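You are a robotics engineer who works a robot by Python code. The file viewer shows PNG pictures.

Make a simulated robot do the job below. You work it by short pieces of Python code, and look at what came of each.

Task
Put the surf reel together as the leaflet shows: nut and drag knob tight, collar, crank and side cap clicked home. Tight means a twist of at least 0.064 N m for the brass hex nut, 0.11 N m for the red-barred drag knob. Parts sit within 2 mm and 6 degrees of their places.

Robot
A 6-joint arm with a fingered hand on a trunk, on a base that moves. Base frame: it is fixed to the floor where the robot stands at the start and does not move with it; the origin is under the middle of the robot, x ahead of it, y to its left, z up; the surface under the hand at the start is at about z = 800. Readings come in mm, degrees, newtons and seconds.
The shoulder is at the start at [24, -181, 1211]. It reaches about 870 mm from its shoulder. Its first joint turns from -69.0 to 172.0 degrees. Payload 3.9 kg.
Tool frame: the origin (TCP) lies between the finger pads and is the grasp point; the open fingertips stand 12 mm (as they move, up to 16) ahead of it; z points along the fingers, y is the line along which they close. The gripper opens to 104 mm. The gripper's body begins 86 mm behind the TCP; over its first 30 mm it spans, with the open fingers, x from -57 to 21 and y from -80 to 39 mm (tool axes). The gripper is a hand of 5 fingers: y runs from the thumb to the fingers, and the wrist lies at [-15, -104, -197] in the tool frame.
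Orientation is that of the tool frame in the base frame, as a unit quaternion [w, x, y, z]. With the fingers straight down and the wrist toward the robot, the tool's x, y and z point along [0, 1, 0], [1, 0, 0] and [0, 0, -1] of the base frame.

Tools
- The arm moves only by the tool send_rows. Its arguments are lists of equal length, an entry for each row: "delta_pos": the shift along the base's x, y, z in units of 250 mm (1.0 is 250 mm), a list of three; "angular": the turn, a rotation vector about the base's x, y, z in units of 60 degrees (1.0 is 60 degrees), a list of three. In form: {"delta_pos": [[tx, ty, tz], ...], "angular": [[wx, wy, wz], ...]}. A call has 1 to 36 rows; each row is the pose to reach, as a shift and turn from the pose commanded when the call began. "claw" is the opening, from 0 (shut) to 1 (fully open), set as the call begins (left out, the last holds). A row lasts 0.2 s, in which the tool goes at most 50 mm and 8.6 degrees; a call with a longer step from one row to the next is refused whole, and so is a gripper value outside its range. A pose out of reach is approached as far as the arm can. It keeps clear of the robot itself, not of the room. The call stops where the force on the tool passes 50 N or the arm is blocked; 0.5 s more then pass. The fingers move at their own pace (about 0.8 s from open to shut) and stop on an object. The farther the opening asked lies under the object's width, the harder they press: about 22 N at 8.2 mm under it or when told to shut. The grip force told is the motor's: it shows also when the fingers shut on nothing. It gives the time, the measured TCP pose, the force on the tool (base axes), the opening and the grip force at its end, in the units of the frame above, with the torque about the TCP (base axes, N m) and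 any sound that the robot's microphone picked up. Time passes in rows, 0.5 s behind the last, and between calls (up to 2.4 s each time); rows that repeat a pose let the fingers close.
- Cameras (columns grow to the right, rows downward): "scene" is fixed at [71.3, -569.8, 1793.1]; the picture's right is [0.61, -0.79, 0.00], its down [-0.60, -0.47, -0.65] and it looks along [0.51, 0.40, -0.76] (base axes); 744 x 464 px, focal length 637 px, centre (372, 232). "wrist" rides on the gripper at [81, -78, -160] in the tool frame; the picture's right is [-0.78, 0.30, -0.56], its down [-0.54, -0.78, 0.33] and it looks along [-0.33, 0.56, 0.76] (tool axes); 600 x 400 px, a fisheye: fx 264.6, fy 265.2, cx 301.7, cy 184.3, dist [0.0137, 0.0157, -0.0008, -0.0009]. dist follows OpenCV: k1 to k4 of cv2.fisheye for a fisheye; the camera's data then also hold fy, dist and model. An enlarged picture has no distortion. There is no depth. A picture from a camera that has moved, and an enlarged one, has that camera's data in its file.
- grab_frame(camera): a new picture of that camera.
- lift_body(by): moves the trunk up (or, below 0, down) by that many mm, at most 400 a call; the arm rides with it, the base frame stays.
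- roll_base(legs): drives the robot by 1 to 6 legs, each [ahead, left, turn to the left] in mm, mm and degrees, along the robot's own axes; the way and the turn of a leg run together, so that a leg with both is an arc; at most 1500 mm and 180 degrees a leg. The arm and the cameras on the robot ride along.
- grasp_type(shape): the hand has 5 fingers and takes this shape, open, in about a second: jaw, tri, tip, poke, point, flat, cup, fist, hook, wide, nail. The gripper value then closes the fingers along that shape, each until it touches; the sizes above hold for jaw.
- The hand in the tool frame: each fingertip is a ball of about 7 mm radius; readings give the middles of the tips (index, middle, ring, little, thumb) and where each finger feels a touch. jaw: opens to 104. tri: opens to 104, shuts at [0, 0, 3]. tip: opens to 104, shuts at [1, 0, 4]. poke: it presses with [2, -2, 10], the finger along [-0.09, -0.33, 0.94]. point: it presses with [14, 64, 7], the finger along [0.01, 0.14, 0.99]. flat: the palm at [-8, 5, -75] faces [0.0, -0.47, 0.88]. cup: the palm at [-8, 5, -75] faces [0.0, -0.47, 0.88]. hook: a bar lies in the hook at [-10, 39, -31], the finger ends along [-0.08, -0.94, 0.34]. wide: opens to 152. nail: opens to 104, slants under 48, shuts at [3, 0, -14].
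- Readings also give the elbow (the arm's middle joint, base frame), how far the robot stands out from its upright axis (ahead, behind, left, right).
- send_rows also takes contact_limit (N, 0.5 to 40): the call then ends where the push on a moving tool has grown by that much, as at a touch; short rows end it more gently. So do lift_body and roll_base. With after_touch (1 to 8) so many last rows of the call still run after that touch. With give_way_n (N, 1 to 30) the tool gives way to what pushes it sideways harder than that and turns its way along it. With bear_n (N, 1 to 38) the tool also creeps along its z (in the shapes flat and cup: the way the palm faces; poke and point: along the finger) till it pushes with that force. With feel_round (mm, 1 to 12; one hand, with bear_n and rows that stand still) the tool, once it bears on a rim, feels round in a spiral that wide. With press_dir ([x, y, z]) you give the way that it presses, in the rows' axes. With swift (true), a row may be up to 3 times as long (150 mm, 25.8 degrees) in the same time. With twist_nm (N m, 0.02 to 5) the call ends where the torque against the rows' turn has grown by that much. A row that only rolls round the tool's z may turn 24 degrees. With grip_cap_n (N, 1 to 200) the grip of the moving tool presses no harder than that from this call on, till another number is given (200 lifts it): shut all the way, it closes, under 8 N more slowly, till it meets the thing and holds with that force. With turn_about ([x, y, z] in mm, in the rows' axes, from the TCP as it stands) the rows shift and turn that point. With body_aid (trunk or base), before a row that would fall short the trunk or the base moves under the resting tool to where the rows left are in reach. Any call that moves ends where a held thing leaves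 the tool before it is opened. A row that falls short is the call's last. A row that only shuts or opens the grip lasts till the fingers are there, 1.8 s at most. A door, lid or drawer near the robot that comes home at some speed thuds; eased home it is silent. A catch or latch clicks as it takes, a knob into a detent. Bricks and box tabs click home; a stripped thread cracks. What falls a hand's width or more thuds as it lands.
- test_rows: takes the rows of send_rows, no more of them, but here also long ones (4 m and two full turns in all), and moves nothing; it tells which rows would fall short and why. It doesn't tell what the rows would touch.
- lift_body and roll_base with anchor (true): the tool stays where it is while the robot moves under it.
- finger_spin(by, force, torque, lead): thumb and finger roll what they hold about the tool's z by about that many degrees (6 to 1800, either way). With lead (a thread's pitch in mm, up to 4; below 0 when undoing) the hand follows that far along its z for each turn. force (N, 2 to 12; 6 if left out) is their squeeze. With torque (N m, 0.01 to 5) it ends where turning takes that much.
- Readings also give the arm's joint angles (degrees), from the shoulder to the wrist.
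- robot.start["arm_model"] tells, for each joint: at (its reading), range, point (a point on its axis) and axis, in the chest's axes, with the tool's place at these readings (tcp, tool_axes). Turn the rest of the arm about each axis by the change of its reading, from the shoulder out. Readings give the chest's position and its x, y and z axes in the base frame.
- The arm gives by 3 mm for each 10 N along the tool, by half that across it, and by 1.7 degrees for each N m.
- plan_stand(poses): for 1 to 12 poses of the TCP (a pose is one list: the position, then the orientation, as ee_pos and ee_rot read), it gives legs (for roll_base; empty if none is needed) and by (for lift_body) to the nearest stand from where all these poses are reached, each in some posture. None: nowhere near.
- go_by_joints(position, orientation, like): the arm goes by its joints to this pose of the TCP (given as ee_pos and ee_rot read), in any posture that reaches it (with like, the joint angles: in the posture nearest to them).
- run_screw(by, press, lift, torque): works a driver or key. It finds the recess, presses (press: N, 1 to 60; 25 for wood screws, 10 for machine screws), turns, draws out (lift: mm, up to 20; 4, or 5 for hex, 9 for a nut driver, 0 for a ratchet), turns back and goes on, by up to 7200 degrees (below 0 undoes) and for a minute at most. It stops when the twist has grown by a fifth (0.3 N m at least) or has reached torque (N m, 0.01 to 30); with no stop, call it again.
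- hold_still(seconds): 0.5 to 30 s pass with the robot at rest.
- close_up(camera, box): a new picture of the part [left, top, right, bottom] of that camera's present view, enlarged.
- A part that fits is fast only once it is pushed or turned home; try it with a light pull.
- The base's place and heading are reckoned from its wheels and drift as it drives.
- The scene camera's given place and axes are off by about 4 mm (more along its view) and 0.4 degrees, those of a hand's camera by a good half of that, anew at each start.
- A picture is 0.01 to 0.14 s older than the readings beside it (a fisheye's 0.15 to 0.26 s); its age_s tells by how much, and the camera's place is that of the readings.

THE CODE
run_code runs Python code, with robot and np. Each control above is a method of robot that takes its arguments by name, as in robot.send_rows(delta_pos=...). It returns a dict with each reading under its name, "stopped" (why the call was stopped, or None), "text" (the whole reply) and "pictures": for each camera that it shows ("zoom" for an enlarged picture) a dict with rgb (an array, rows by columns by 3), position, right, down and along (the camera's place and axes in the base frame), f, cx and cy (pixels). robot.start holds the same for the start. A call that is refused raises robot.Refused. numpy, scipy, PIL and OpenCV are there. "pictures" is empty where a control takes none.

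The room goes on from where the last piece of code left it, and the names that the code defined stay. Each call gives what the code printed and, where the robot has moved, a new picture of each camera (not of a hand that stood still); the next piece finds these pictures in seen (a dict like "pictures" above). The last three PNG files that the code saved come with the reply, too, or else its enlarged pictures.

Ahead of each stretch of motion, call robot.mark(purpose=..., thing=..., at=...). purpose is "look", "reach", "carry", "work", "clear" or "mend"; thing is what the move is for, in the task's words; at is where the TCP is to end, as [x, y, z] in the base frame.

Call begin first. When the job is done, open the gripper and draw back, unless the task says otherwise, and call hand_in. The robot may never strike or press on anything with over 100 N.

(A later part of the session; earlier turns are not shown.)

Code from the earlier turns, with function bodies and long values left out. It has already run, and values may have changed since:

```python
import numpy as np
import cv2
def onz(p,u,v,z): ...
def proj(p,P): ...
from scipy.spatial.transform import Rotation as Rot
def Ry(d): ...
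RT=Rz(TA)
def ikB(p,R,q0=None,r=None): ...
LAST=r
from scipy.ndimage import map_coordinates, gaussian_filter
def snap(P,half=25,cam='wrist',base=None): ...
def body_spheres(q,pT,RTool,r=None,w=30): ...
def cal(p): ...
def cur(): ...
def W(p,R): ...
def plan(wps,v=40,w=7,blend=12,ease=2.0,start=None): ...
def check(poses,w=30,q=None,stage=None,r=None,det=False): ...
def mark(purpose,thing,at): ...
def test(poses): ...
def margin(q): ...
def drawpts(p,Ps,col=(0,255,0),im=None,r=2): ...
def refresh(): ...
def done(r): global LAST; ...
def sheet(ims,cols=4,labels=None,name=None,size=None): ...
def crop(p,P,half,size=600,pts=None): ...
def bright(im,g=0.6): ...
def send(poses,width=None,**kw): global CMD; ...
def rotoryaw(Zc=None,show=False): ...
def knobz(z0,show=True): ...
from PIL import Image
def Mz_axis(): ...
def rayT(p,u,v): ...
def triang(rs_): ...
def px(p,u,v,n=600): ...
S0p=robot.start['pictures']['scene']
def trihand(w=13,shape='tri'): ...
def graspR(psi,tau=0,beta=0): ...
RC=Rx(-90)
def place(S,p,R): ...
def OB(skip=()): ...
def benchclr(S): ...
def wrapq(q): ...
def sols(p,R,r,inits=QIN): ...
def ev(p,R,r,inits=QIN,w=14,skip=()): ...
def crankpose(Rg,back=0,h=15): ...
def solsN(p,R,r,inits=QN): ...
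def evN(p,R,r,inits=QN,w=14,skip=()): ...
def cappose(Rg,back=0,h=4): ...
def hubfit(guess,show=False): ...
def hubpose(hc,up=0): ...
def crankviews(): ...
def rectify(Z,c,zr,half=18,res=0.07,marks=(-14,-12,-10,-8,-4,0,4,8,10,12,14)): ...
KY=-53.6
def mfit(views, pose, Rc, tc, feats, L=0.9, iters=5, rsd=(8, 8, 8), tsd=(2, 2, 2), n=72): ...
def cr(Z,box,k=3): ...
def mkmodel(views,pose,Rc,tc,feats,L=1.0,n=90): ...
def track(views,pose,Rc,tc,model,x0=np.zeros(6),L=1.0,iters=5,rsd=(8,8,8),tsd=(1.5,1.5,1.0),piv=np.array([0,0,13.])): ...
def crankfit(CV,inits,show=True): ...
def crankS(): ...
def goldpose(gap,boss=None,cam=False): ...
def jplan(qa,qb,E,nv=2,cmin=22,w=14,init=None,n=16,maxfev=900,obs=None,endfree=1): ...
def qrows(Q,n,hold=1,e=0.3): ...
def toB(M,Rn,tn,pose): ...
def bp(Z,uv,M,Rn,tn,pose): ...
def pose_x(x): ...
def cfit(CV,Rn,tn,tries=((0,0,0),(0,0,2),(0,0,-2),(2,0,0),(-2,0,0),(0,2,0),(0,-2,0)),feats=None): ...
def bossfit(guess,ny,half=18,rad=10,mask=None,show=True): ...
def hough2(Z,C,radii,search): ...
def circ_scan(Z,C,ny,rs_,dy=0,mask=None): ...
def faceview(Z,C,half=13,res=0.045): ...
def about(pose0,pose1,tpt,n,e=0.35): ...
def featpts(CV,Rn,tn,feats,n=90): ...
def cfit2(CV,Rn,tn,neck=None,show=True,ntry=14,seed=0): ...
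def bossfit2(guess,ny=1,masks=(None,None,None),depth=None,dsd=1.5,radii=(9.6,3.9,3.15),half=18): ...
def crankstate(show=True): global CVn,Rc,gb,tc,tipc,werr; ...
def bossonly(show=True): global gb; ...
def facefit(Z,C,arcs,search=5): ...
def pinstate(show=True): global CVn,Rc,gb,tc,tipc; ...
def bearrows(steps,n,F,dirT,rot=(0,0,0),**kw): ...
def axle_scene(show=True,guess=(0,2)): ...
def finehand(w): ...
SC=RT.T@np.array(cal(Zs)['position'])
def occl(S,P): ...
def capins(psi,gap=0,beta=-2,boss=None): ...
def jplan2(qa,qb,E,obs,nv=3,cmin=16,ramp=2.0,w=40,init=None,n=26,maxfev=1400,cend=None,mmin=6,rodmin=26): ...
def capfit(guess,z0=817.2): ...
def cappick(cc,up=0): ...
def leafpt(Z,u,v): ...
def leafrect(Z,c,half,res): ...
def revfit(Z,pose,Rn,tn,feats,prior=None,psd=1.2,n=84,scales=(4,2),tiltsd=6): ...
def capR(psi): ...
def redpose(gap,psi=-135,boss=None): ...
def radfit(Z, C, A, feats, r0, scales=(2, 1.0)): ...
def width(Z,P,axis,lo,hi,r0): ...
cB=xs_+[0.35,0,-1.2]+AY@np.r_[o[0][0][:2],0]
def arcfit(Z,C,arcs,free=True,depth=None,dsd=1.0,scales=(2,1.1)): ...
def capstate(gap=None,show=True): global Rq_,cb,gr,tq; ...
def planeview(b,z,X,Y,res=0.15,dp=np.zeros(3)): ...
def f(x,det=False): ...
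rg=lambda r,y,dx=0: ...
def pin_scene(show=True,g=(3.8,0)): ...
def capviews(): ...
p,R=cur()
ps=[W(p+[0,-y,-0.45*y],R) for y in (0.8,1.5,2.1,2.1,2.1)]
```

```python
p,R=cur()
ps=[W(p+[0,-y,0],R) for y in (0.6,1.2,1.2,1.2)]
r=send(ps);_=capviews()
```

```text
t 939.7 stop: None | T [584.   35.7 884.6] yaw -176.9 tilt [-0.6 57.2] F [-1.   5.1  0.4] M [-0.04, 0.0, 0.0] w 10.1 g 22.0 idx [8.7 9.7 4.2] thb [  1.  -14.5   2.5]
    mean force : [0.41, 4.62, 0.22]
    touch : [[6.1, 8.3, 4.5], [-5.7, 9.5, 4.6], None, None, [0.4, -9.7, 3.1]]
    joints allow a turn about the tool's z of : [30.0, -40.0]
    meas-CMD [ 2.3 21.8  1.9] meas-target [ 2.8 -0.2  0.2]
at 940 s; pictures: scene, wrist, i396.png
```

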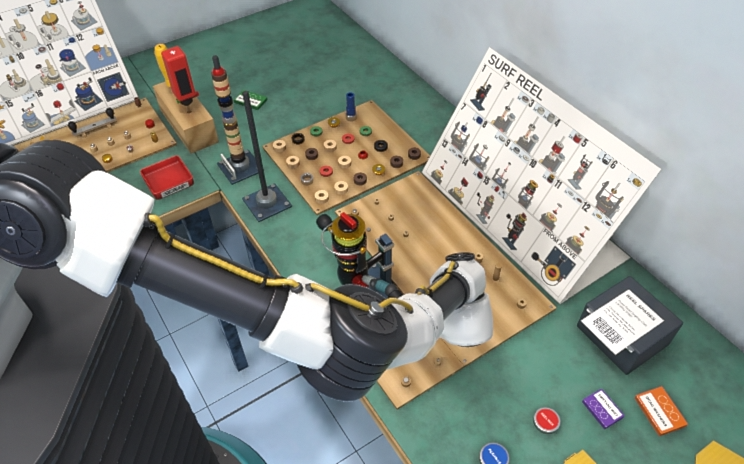

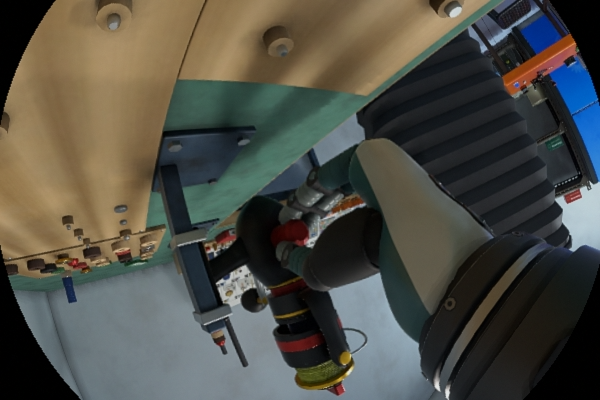

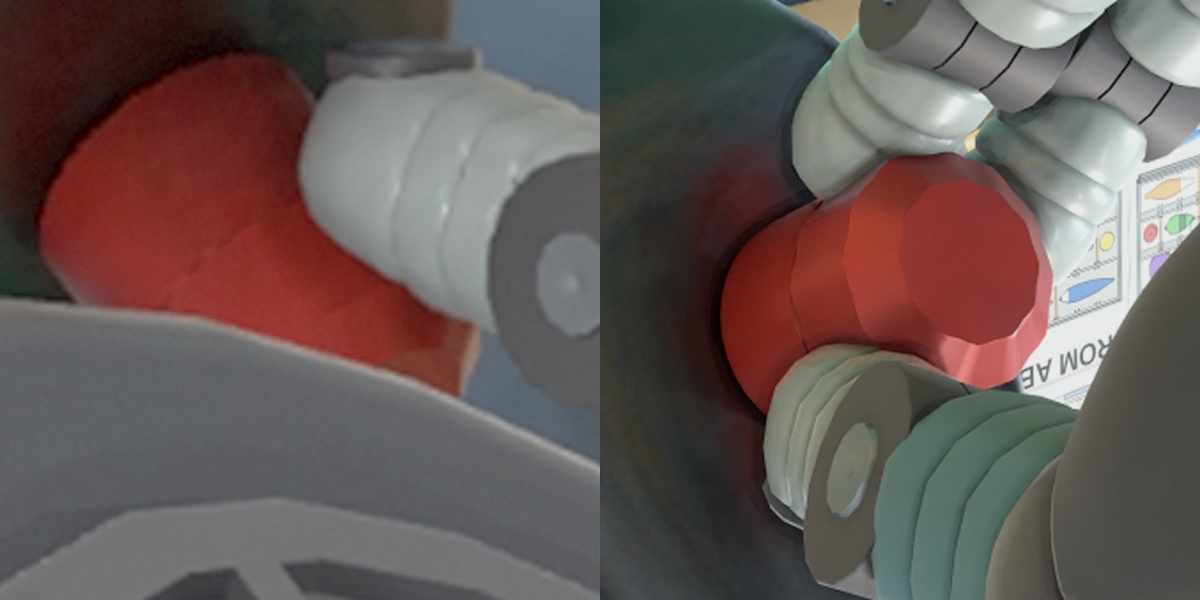

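```python
p,R=cur();q0=np.array(LAST['joint angles'])
for d in ([0,-90,20],[-40,-90,30],[-60,-110,30],[-40,-130,10],[30,-110,60],[-30,-100,90],[-80,-80,10]):
    for rv in ((0,0,0),(-15,0,0),(0,12,0)):
        R2=Rot.from_rotvec(np.radians(rv)).as_matrix()@R;q,e=ikB(RT@(p+d),RT@R2,q0);S=body_spheres(q,p+d,R2,w=60)
        print(d,rv,'e %.0f m %.0f'%(e,margin(q)),q.round(),'bench %.0f'%benchclr(S),'occl',[occl(S,np.array(P_,float))[0] for P_ in ([583,30,885],[583,74,1000],[583,160,942])])
```

```text
[0, -90, 20] (0, 0, 0) e 0 m 18 [-28.  66.   0.  53. 146. -88. 101.] bench 49 occl [-15, 45, 52]
[0, -90, 20] (-15, 0, 0) e 0 m 10 [-46.  80.   0.  69. 154. -69. 108.] bench 58 occl [-50, -5, 6]
[0, -90, 20] (0, 12, 0) e 0 m 11 [ -13.   60.    0.   40.  134. -104.  111.] bench 55 occl [-18, 43, 54]
[-40, -90, 30] (0, 0, 0) e 0 m 2 [-46.  73.   0.  66. 162. -78.  94.] bench 59 occl [-33, 26, 35]
[-40, -90, 30] (-15, 0, 0) e 9 m -19 [-70.  94.   0.  74. 183. -62.  88.] bench 68 occl [10, -24, -21]
[-40, -90, 30] (0, 12, 0) e 0 m 12 [-35.  67.   0.  58. 152. -91. 108.] bench 65 occl [-12, 47, 53]
[-60, -110, 30] (0, 0, 0) e 0 m -3 [-53.  74.   0.  66. 167. -78.  88.] bench 59 occl [-35, 23, 32]
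[-60, -110, 30] (-15, 0, 0) e 22 m -11 [-66.  88.   0.  77. 175. -60.  90.] bench 68 occl [-22, -26, -16]
[-60, -110, 30] (0, 12, 0) e 0 m 8 [-41.  68.   0.  60. 156. -90. 103.] bench 65 occl [-11, 47, 52]
[-40, -130, 10] (0, 0, 0) e 0 m 12 [-38.  66.   0.  54. 152. -87.  93.] bench 39 occl [-3, 55, 60]
[-40, -130, 10] (-15, 0, 0) e 0 m -2 [-60.  82.   0.  69. 166. -67.  95.] bench 48 occl [-46, -11, 1]
[-40, -130, 10] (0, 12, 0) e 0 m 13 [ -24.   61.    0.   42.  141. -102.  105.] bench 45 occl [2, 62, 67]
[30, -110, 60] (0, 0, 0) e 0 m 16 [-26.  70.   0.  47. 148. -95. 102.] bench 89 occl [-38, 24, 34]
[30, -110, 60] (-15, 0, 0) e 0 m -1 [-52.  87.   0.  62. 165. -76. 103.] bench 98 occl [-18, -27, -18]
[30, -110, 60] (0, 12, 0) e 0 m 3 [  -5.   63.    0.   31.  130. -112.  111.] bench 95 occl [-47, 15, 31]
[-30, -100, 90] (0, 0, 0) e 13 m -36 [-79.  96.   0.  65. 200. -82.  73.] bench 119 occl [16, -22, -20]
[-30, -100, 90] (-15, 0, 0) e 114 m -15 [-58.  92.   0.  82. 179. -52.  90.] bench 128 occl [7, -25, -22]
[-30, -100, 90] (0, 12, 0) e 0 m -12 [-56.  83.   0.  62. 176. -90.  98.] bench 125 occl [-40, -16, -4]
[-80, -80, 10] (0, 0, 0) e 0 m 2 [-51.  71.   0.  73. 162. -71.  91.] bench 39 occl [-20, 37, 44]
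[-80, -80, 10] (-15, 0, 0) e 0 m -32 [-81.  99.   0.  79. 196. -58.  78.] bench 49 occl [29, -15, -14]
[-80, -80, 10] (0, 12, 0) e 0 m 10 [-41.  66.   0.  66. 154. -84. 105.] bench 45 occl [2, 59, 63]
at 940 s; pictures: none, as the robot has not moved
```

```python
for uv in ((578,312),(632,345),(683,312)): print('box',(RT.T@onz(cal(S0p),*uv,870)).round())
e1=W(p+[0,-28,0],R);e2=W(p+[-38,-135,10],Ry(9)@R)
ps=[W(p+[0,1.5,0],R),W(p+[0,1.5,0],R)]+plan([e1,e2],v=22,w=5,blend=10,ease=3);ps+=[ps[-1]]
print(len(ps),test(ps),check(ps,w=50))
mark('clear','side cap',e2[0])
if 'short' not in test(ps):
    r=send(ps,104)
    base=refresh();Zw=snap(RT@np.array([583,74,945.]),100,base=base);Zc=snap(RT@np.array([583,85,935.]),95,'scene')
    sheet([bright(Zw['rgb'],0.6),bright(Zc['rgb'],0.7)],2)
```

```text
box [ 869. -198.  870.]
box [ 897. -292.  870.]
box [1018. -294.  870.]
check: rows 13 margin 15 clearance 29 ('rotor', 24) step 3 q [ -26.   62.    0.   43.  142. -100.  102.]
13 every row is in reach (np.float64(15.143349862950572), np.float64(29.030019801731726), np.float64(3.4452096762387185))
t 943.3 stop: None | T [ 545.3 -102.9  893.6] yaw -177.2 tilt [-1.  57.2] F [-0.   0.4 -0.6] M [-0.02, 0.0, 0.01] w 101.5 g 0.0 idx [ 8.7 58.6  3.2] thb [  0.  -59.8   1.8]
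    joints allow a turn about the tool's z of : [10.0, -20.0]
    meas-CMD [ 1.6 18.2  0.9] meas-target [ 2.2 -4.8 -0.7]
at 943 s; pictures: scene, wrist, i397.png
```

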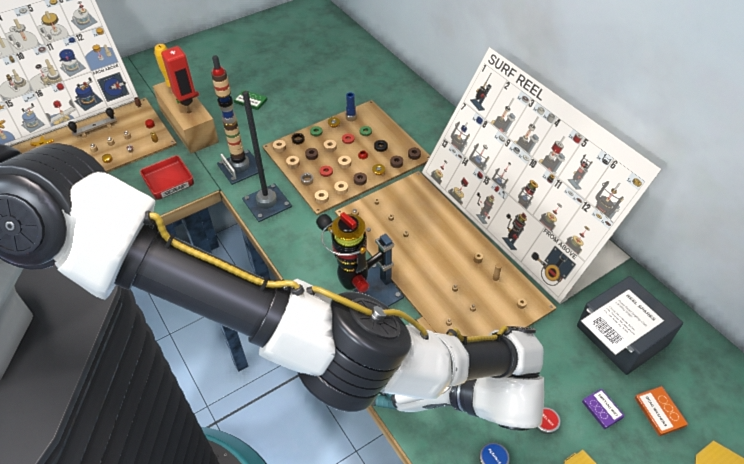

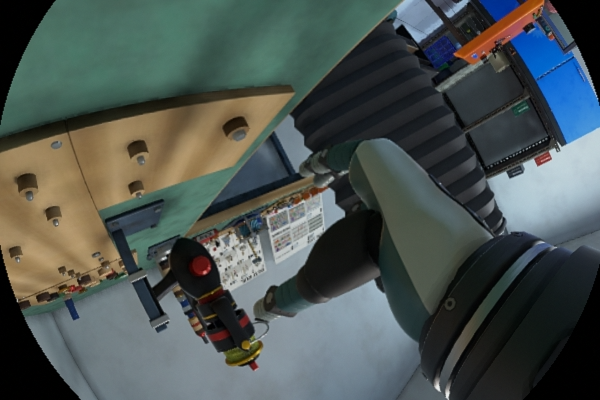

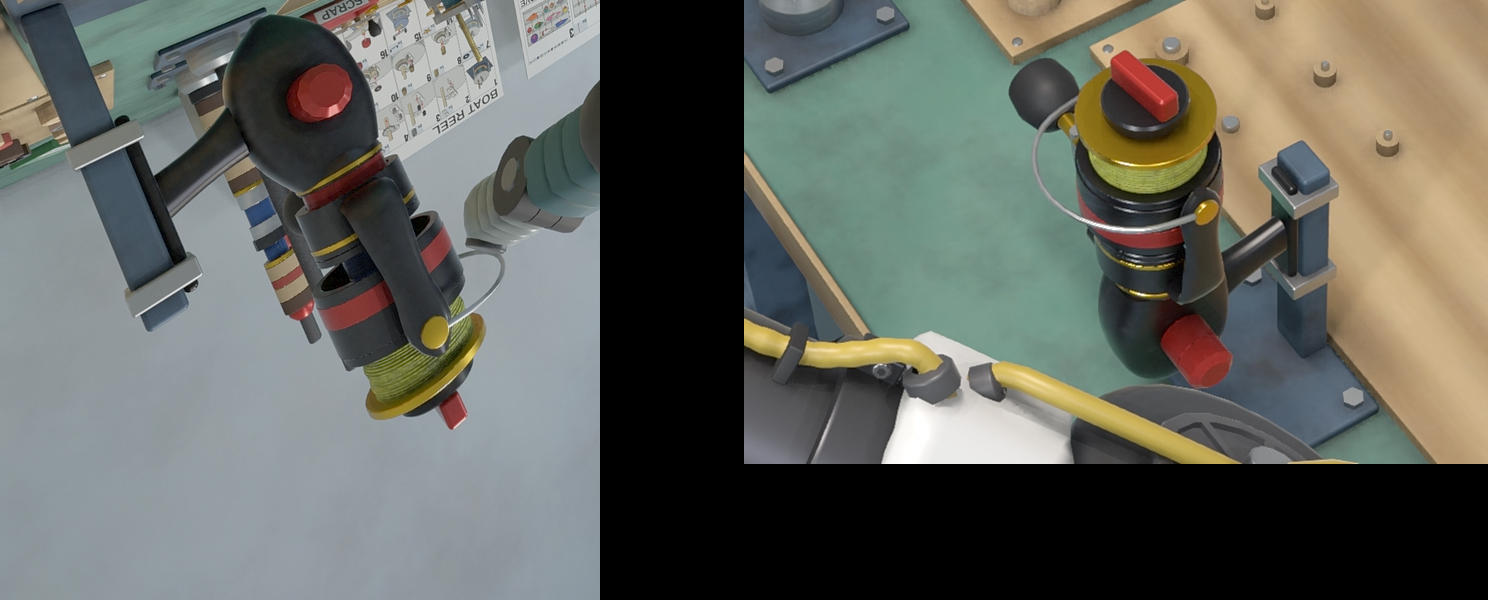

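```python
print('rotor',rotoryaw());zs=knobz(1019,show=False)
# crank: knob outline in the scene picture against the nominal pose
Zk=snap(RT@np.array([583,150,945.]),28,'scene');pc=cal(Zk);g=Zk['rgb'].astype(float);green=gaussian_filter(g[...,1]-0.5*(g[...,0]+g[...,2]),1.0)
from scipy.spatial import ConvexHull
t_=np.linspace(0,2*np.pi,60,endpoint=False);KM=np.vstack([np.c_[r_*np.cos(t_),KY+r_*np.sin(t_),np.full(60,z_)] for r_,z_ in ((11.8,46.6),(14.4,56.5),(12.8,66.5))])
GBS=np.array([cB[0]-0.2,cB[1]+66.9,cB[2]])
def outline(a,gap):
    P_=(KM@(Ry(a)@RC).T+GBS+[0,gap,0])@RT.T;uv=proj(pc,P_);h=ConvexHull(uv).vertices;c=uv[h].mean(0);n=(uv[h]-c);n/=np.linalg.norm(n,axis=1)[:,None];k=(n@[-0.75,-0.66])>-0.25;return uv[h][k],n[k],P_[h][k]
def sc(x):
    uv,n,_=outline(*x);f=lambda q:map_coordinates(green,[q[:,1]-.5,q[:,0]-.5],order=1);return -np.mean(f(uv+1.2*n)-f(uv-1.2*n))
x=min(([a,b] for a in np.arange(-8,8.1,0.25) for b in np.arange(-4,4.1,0.25)),key=sc);print('crank angle, gap',x,sc(x))
Zc=snap(RT@np.array([583,35,888.]),22,'scene')
S1=robot.grab_frame(camera='scene')['pictures']['scene']
sheet([bright(drawpts(Zk,outline(*x)[2],r=1),0.7),bright(crop(Zc,RT@(cB+[0,-3,0]),22,464,np.vstack([rg(10.45,-9.1),rg(6.9,-12.2)])),0.7)],2)
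df=np.abs(gaussian_filter(S1['rgb'].astype(float),(1,1,0))-gaussian_filter(S0p['rgb'].astype(float),(1,1,0))).max(2)
sheet([S1['rgb'],np.dstack([np.clip(df*4,0,255)]*3).astype(np.uint8)],2)
```

```text
rotor yaw from first setting 2.6 (px 1048)
rotor 2.649760567725437
knob disc top 1019.00 lat -0.04 tilt [0.2 0.2] inl 0.94
crank angle, gap [np.float64(-1.25), np.float64(1.5)] -1.5413505700864794
at 943 s; pictures: i398.png, i399.png
```

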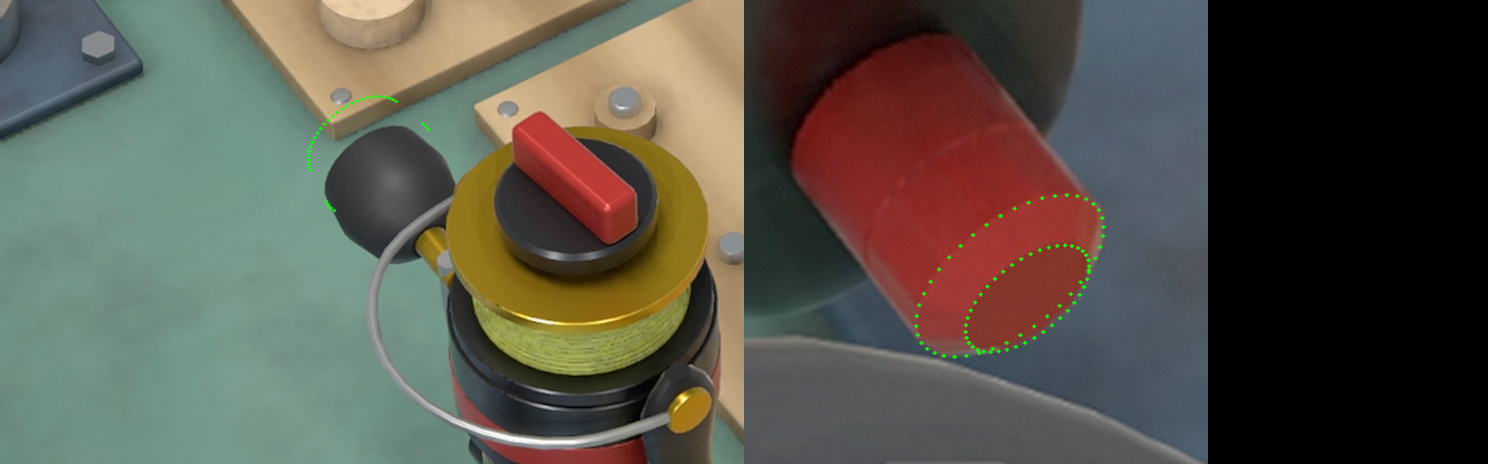

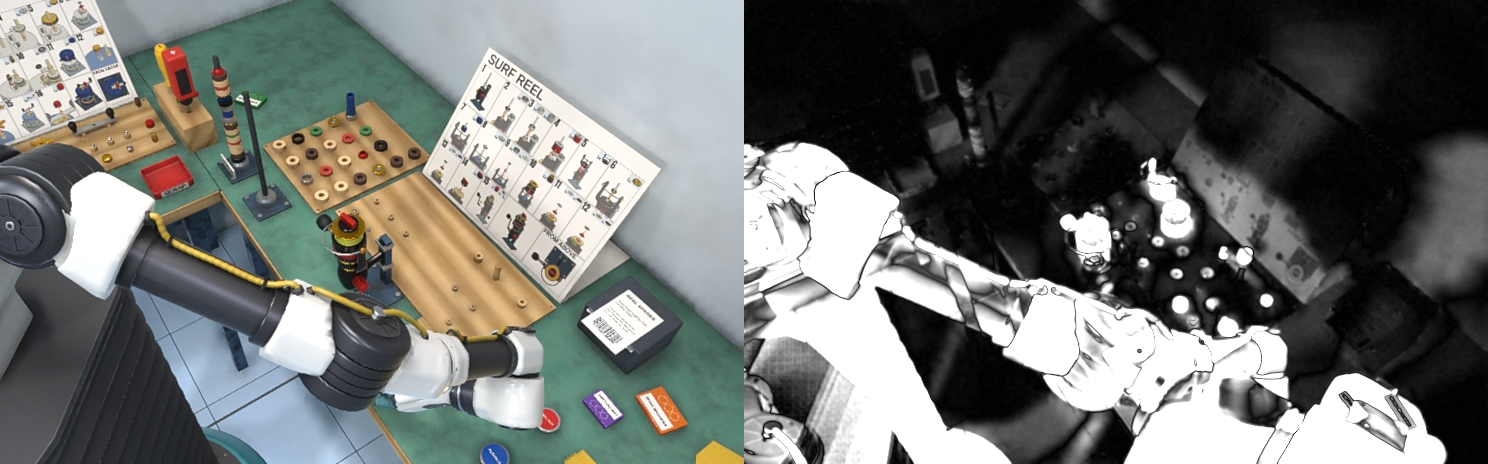

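```python
d_=(cB-SC)/np.linalg.norm(cB-SC);rb=cB+d_*(883.5-cB[2])/d_[2];GBS=np.array([rb[0],2*74.28-rb[1],883.5]);print(rb.round(1),GBS.round(1))
dark=gaussian_filter(g.sum(2),1.0)
def sc(x):
    uv,n,_=outline(*x);f=lambda q:map_coordinates(dark,[q[:,1]-.5,q[:,0]-.5],order=1);return -np.mean(np.clip(f(uv+1.2*n)-f(uv-1.2*n),-60,60))
x=min(([a,b] for a in np.arange(-8,8.1,0.25) for b in np.arange(-4,4.1,0.25)),key=sc);print('crank angle, gap',x,sc(x))
sheet([bright(drawpts(Zk,outline(*x)[2],r=1),0.7)],1)
```

```text
[584.7  43.6 883.5] [584.7 105.  883.5]
crank angle, gap [np.float64(-3.0), np.float64(-2.0)] -60.0
at 943 s; pictures: i400.png
```

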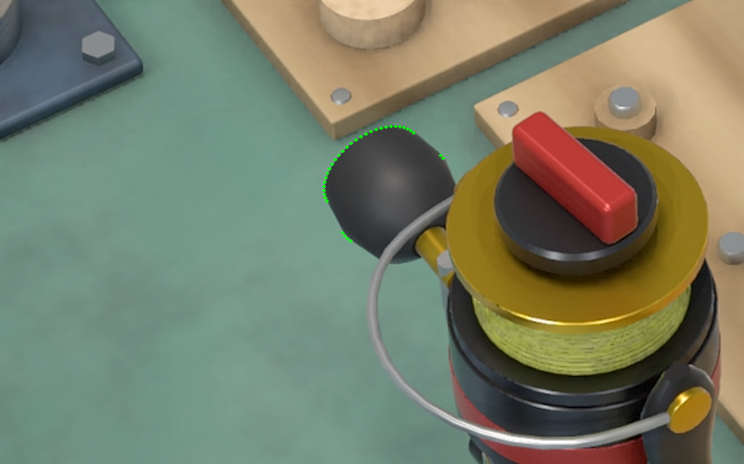

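```python
r=done(robot.hold_still(seconds=20))
Zk2=snap(RT@np.array([583,150,945.]),28,'scene')
a=Zk['rgb'].astype(np.float32).sum(2);b=Zk2['rgb'].astype(np.float32).sum(2)
for nm,(x0,y0,x1,y1) in dict(crank=(310,115,440,200),knob=(490,100,670,280)).items():
    w_=np.eye(2,3,dtype=np.float32);cv2.findTransformECC(a[y0:y1,x0:x1],b[y0:y1,x0:x1],w_,cv2.MOTION_TRANSLATION);print(nm,'shift px',w_[:,2].round(2))
import glob,os;print([f for f in glob.glob('i36[79].png')+glob.glob('i397.png')])
def knobpos(f):
    im=np.array(Image.open(f).convert('RGB'))[:464,744:].astype(int);yel=(im[...,0]>130)&(im[...,0]-im[...,2]>70)&(im[...,0]>im[...,1]+12);red=(im[...,0]>150)&(im[...,0]-im[...,1]>70)&(im[...,0]-im[...,2]>70)&(np.abs(im[...,1]-im[...,2])<25)
    from scipy.ndimage import label
    red[170:]=False;lb,n=label(red);k=np.argmax(np.bincount(lb.ravel())[1:])+1;ys,xs=np.where(lb==k);c=np.array([xs.mean(),ys.mean()]);s=np.sqrt(len(xs))
    dk=(np.abs(im[...,0]-im[...,1])<10)&(im.sum(2)<330);dk[:,int(c[0]-60):]=False;dk[:,:230]=False;dk[150:]=False;dk[:40]=False;lb,n=label(dk);k=np.argmax(np.bincount(lb.ravel())[1:])+1;ys,xs=np.where(lb==k)
    return c.round(1),round(s,1),xs.min(),ys.min()
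for f in ('i369.png','i397.png'):
    if os.path.exists(f): print(f,knobpos(f))
```

```text
t 963.3 stop: None | T [ 545.4 -103.   893.6] yaw -177.2 tilt [-1.  57.2] F [-0.6  0.6  0.6] M [0.03, 0.0, 0.01] w 101.5 g 0.1 idx [ 8.7 58.6  3.2] thb [  0.  -59.8   1.8]
    mean force : [-0.01, 0.01, 0.04]
crank shift px [-0.01  0.  ]
knob shift px [-0.  0.]
['i367.png', 'i369.png', 'i397.png']
i369.png (array([408.3,  85. ]), np.float64(38.2), np.int64(268), np.int64(66))
i397.png (array([399.3,  77.8]), np.float64(37.5), np.int64(266), np.int64(59))
at 963 s; pictures: scene, wrist, 3132_zoom.png
```

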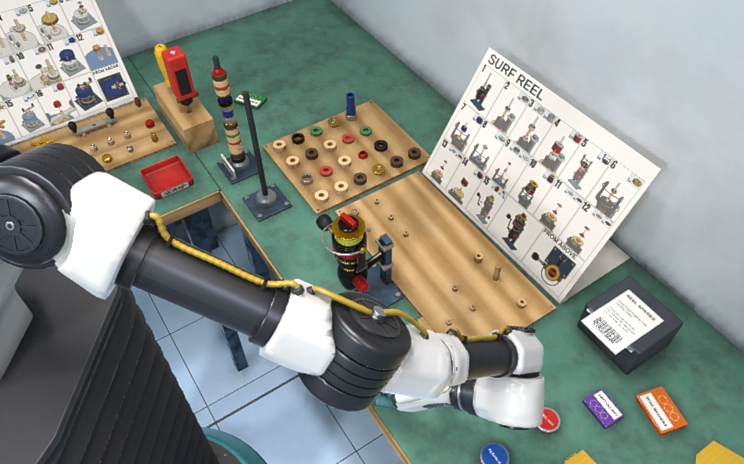

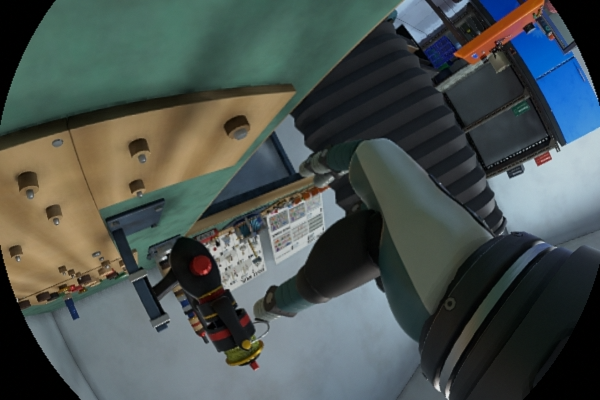

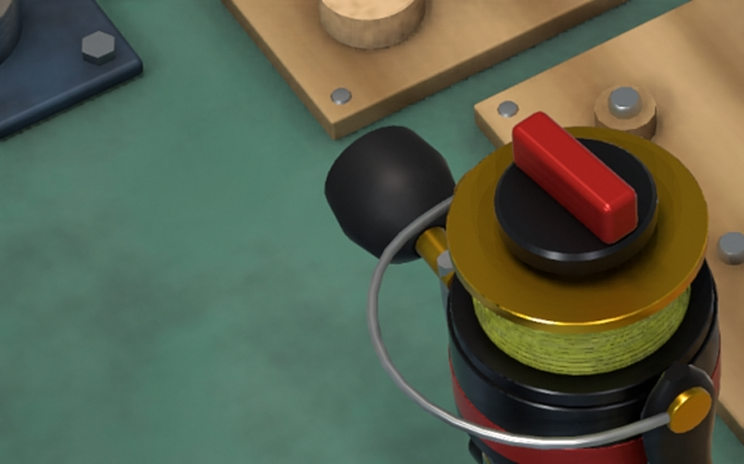

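Request:
hand_in()

```text
Handed in.
```

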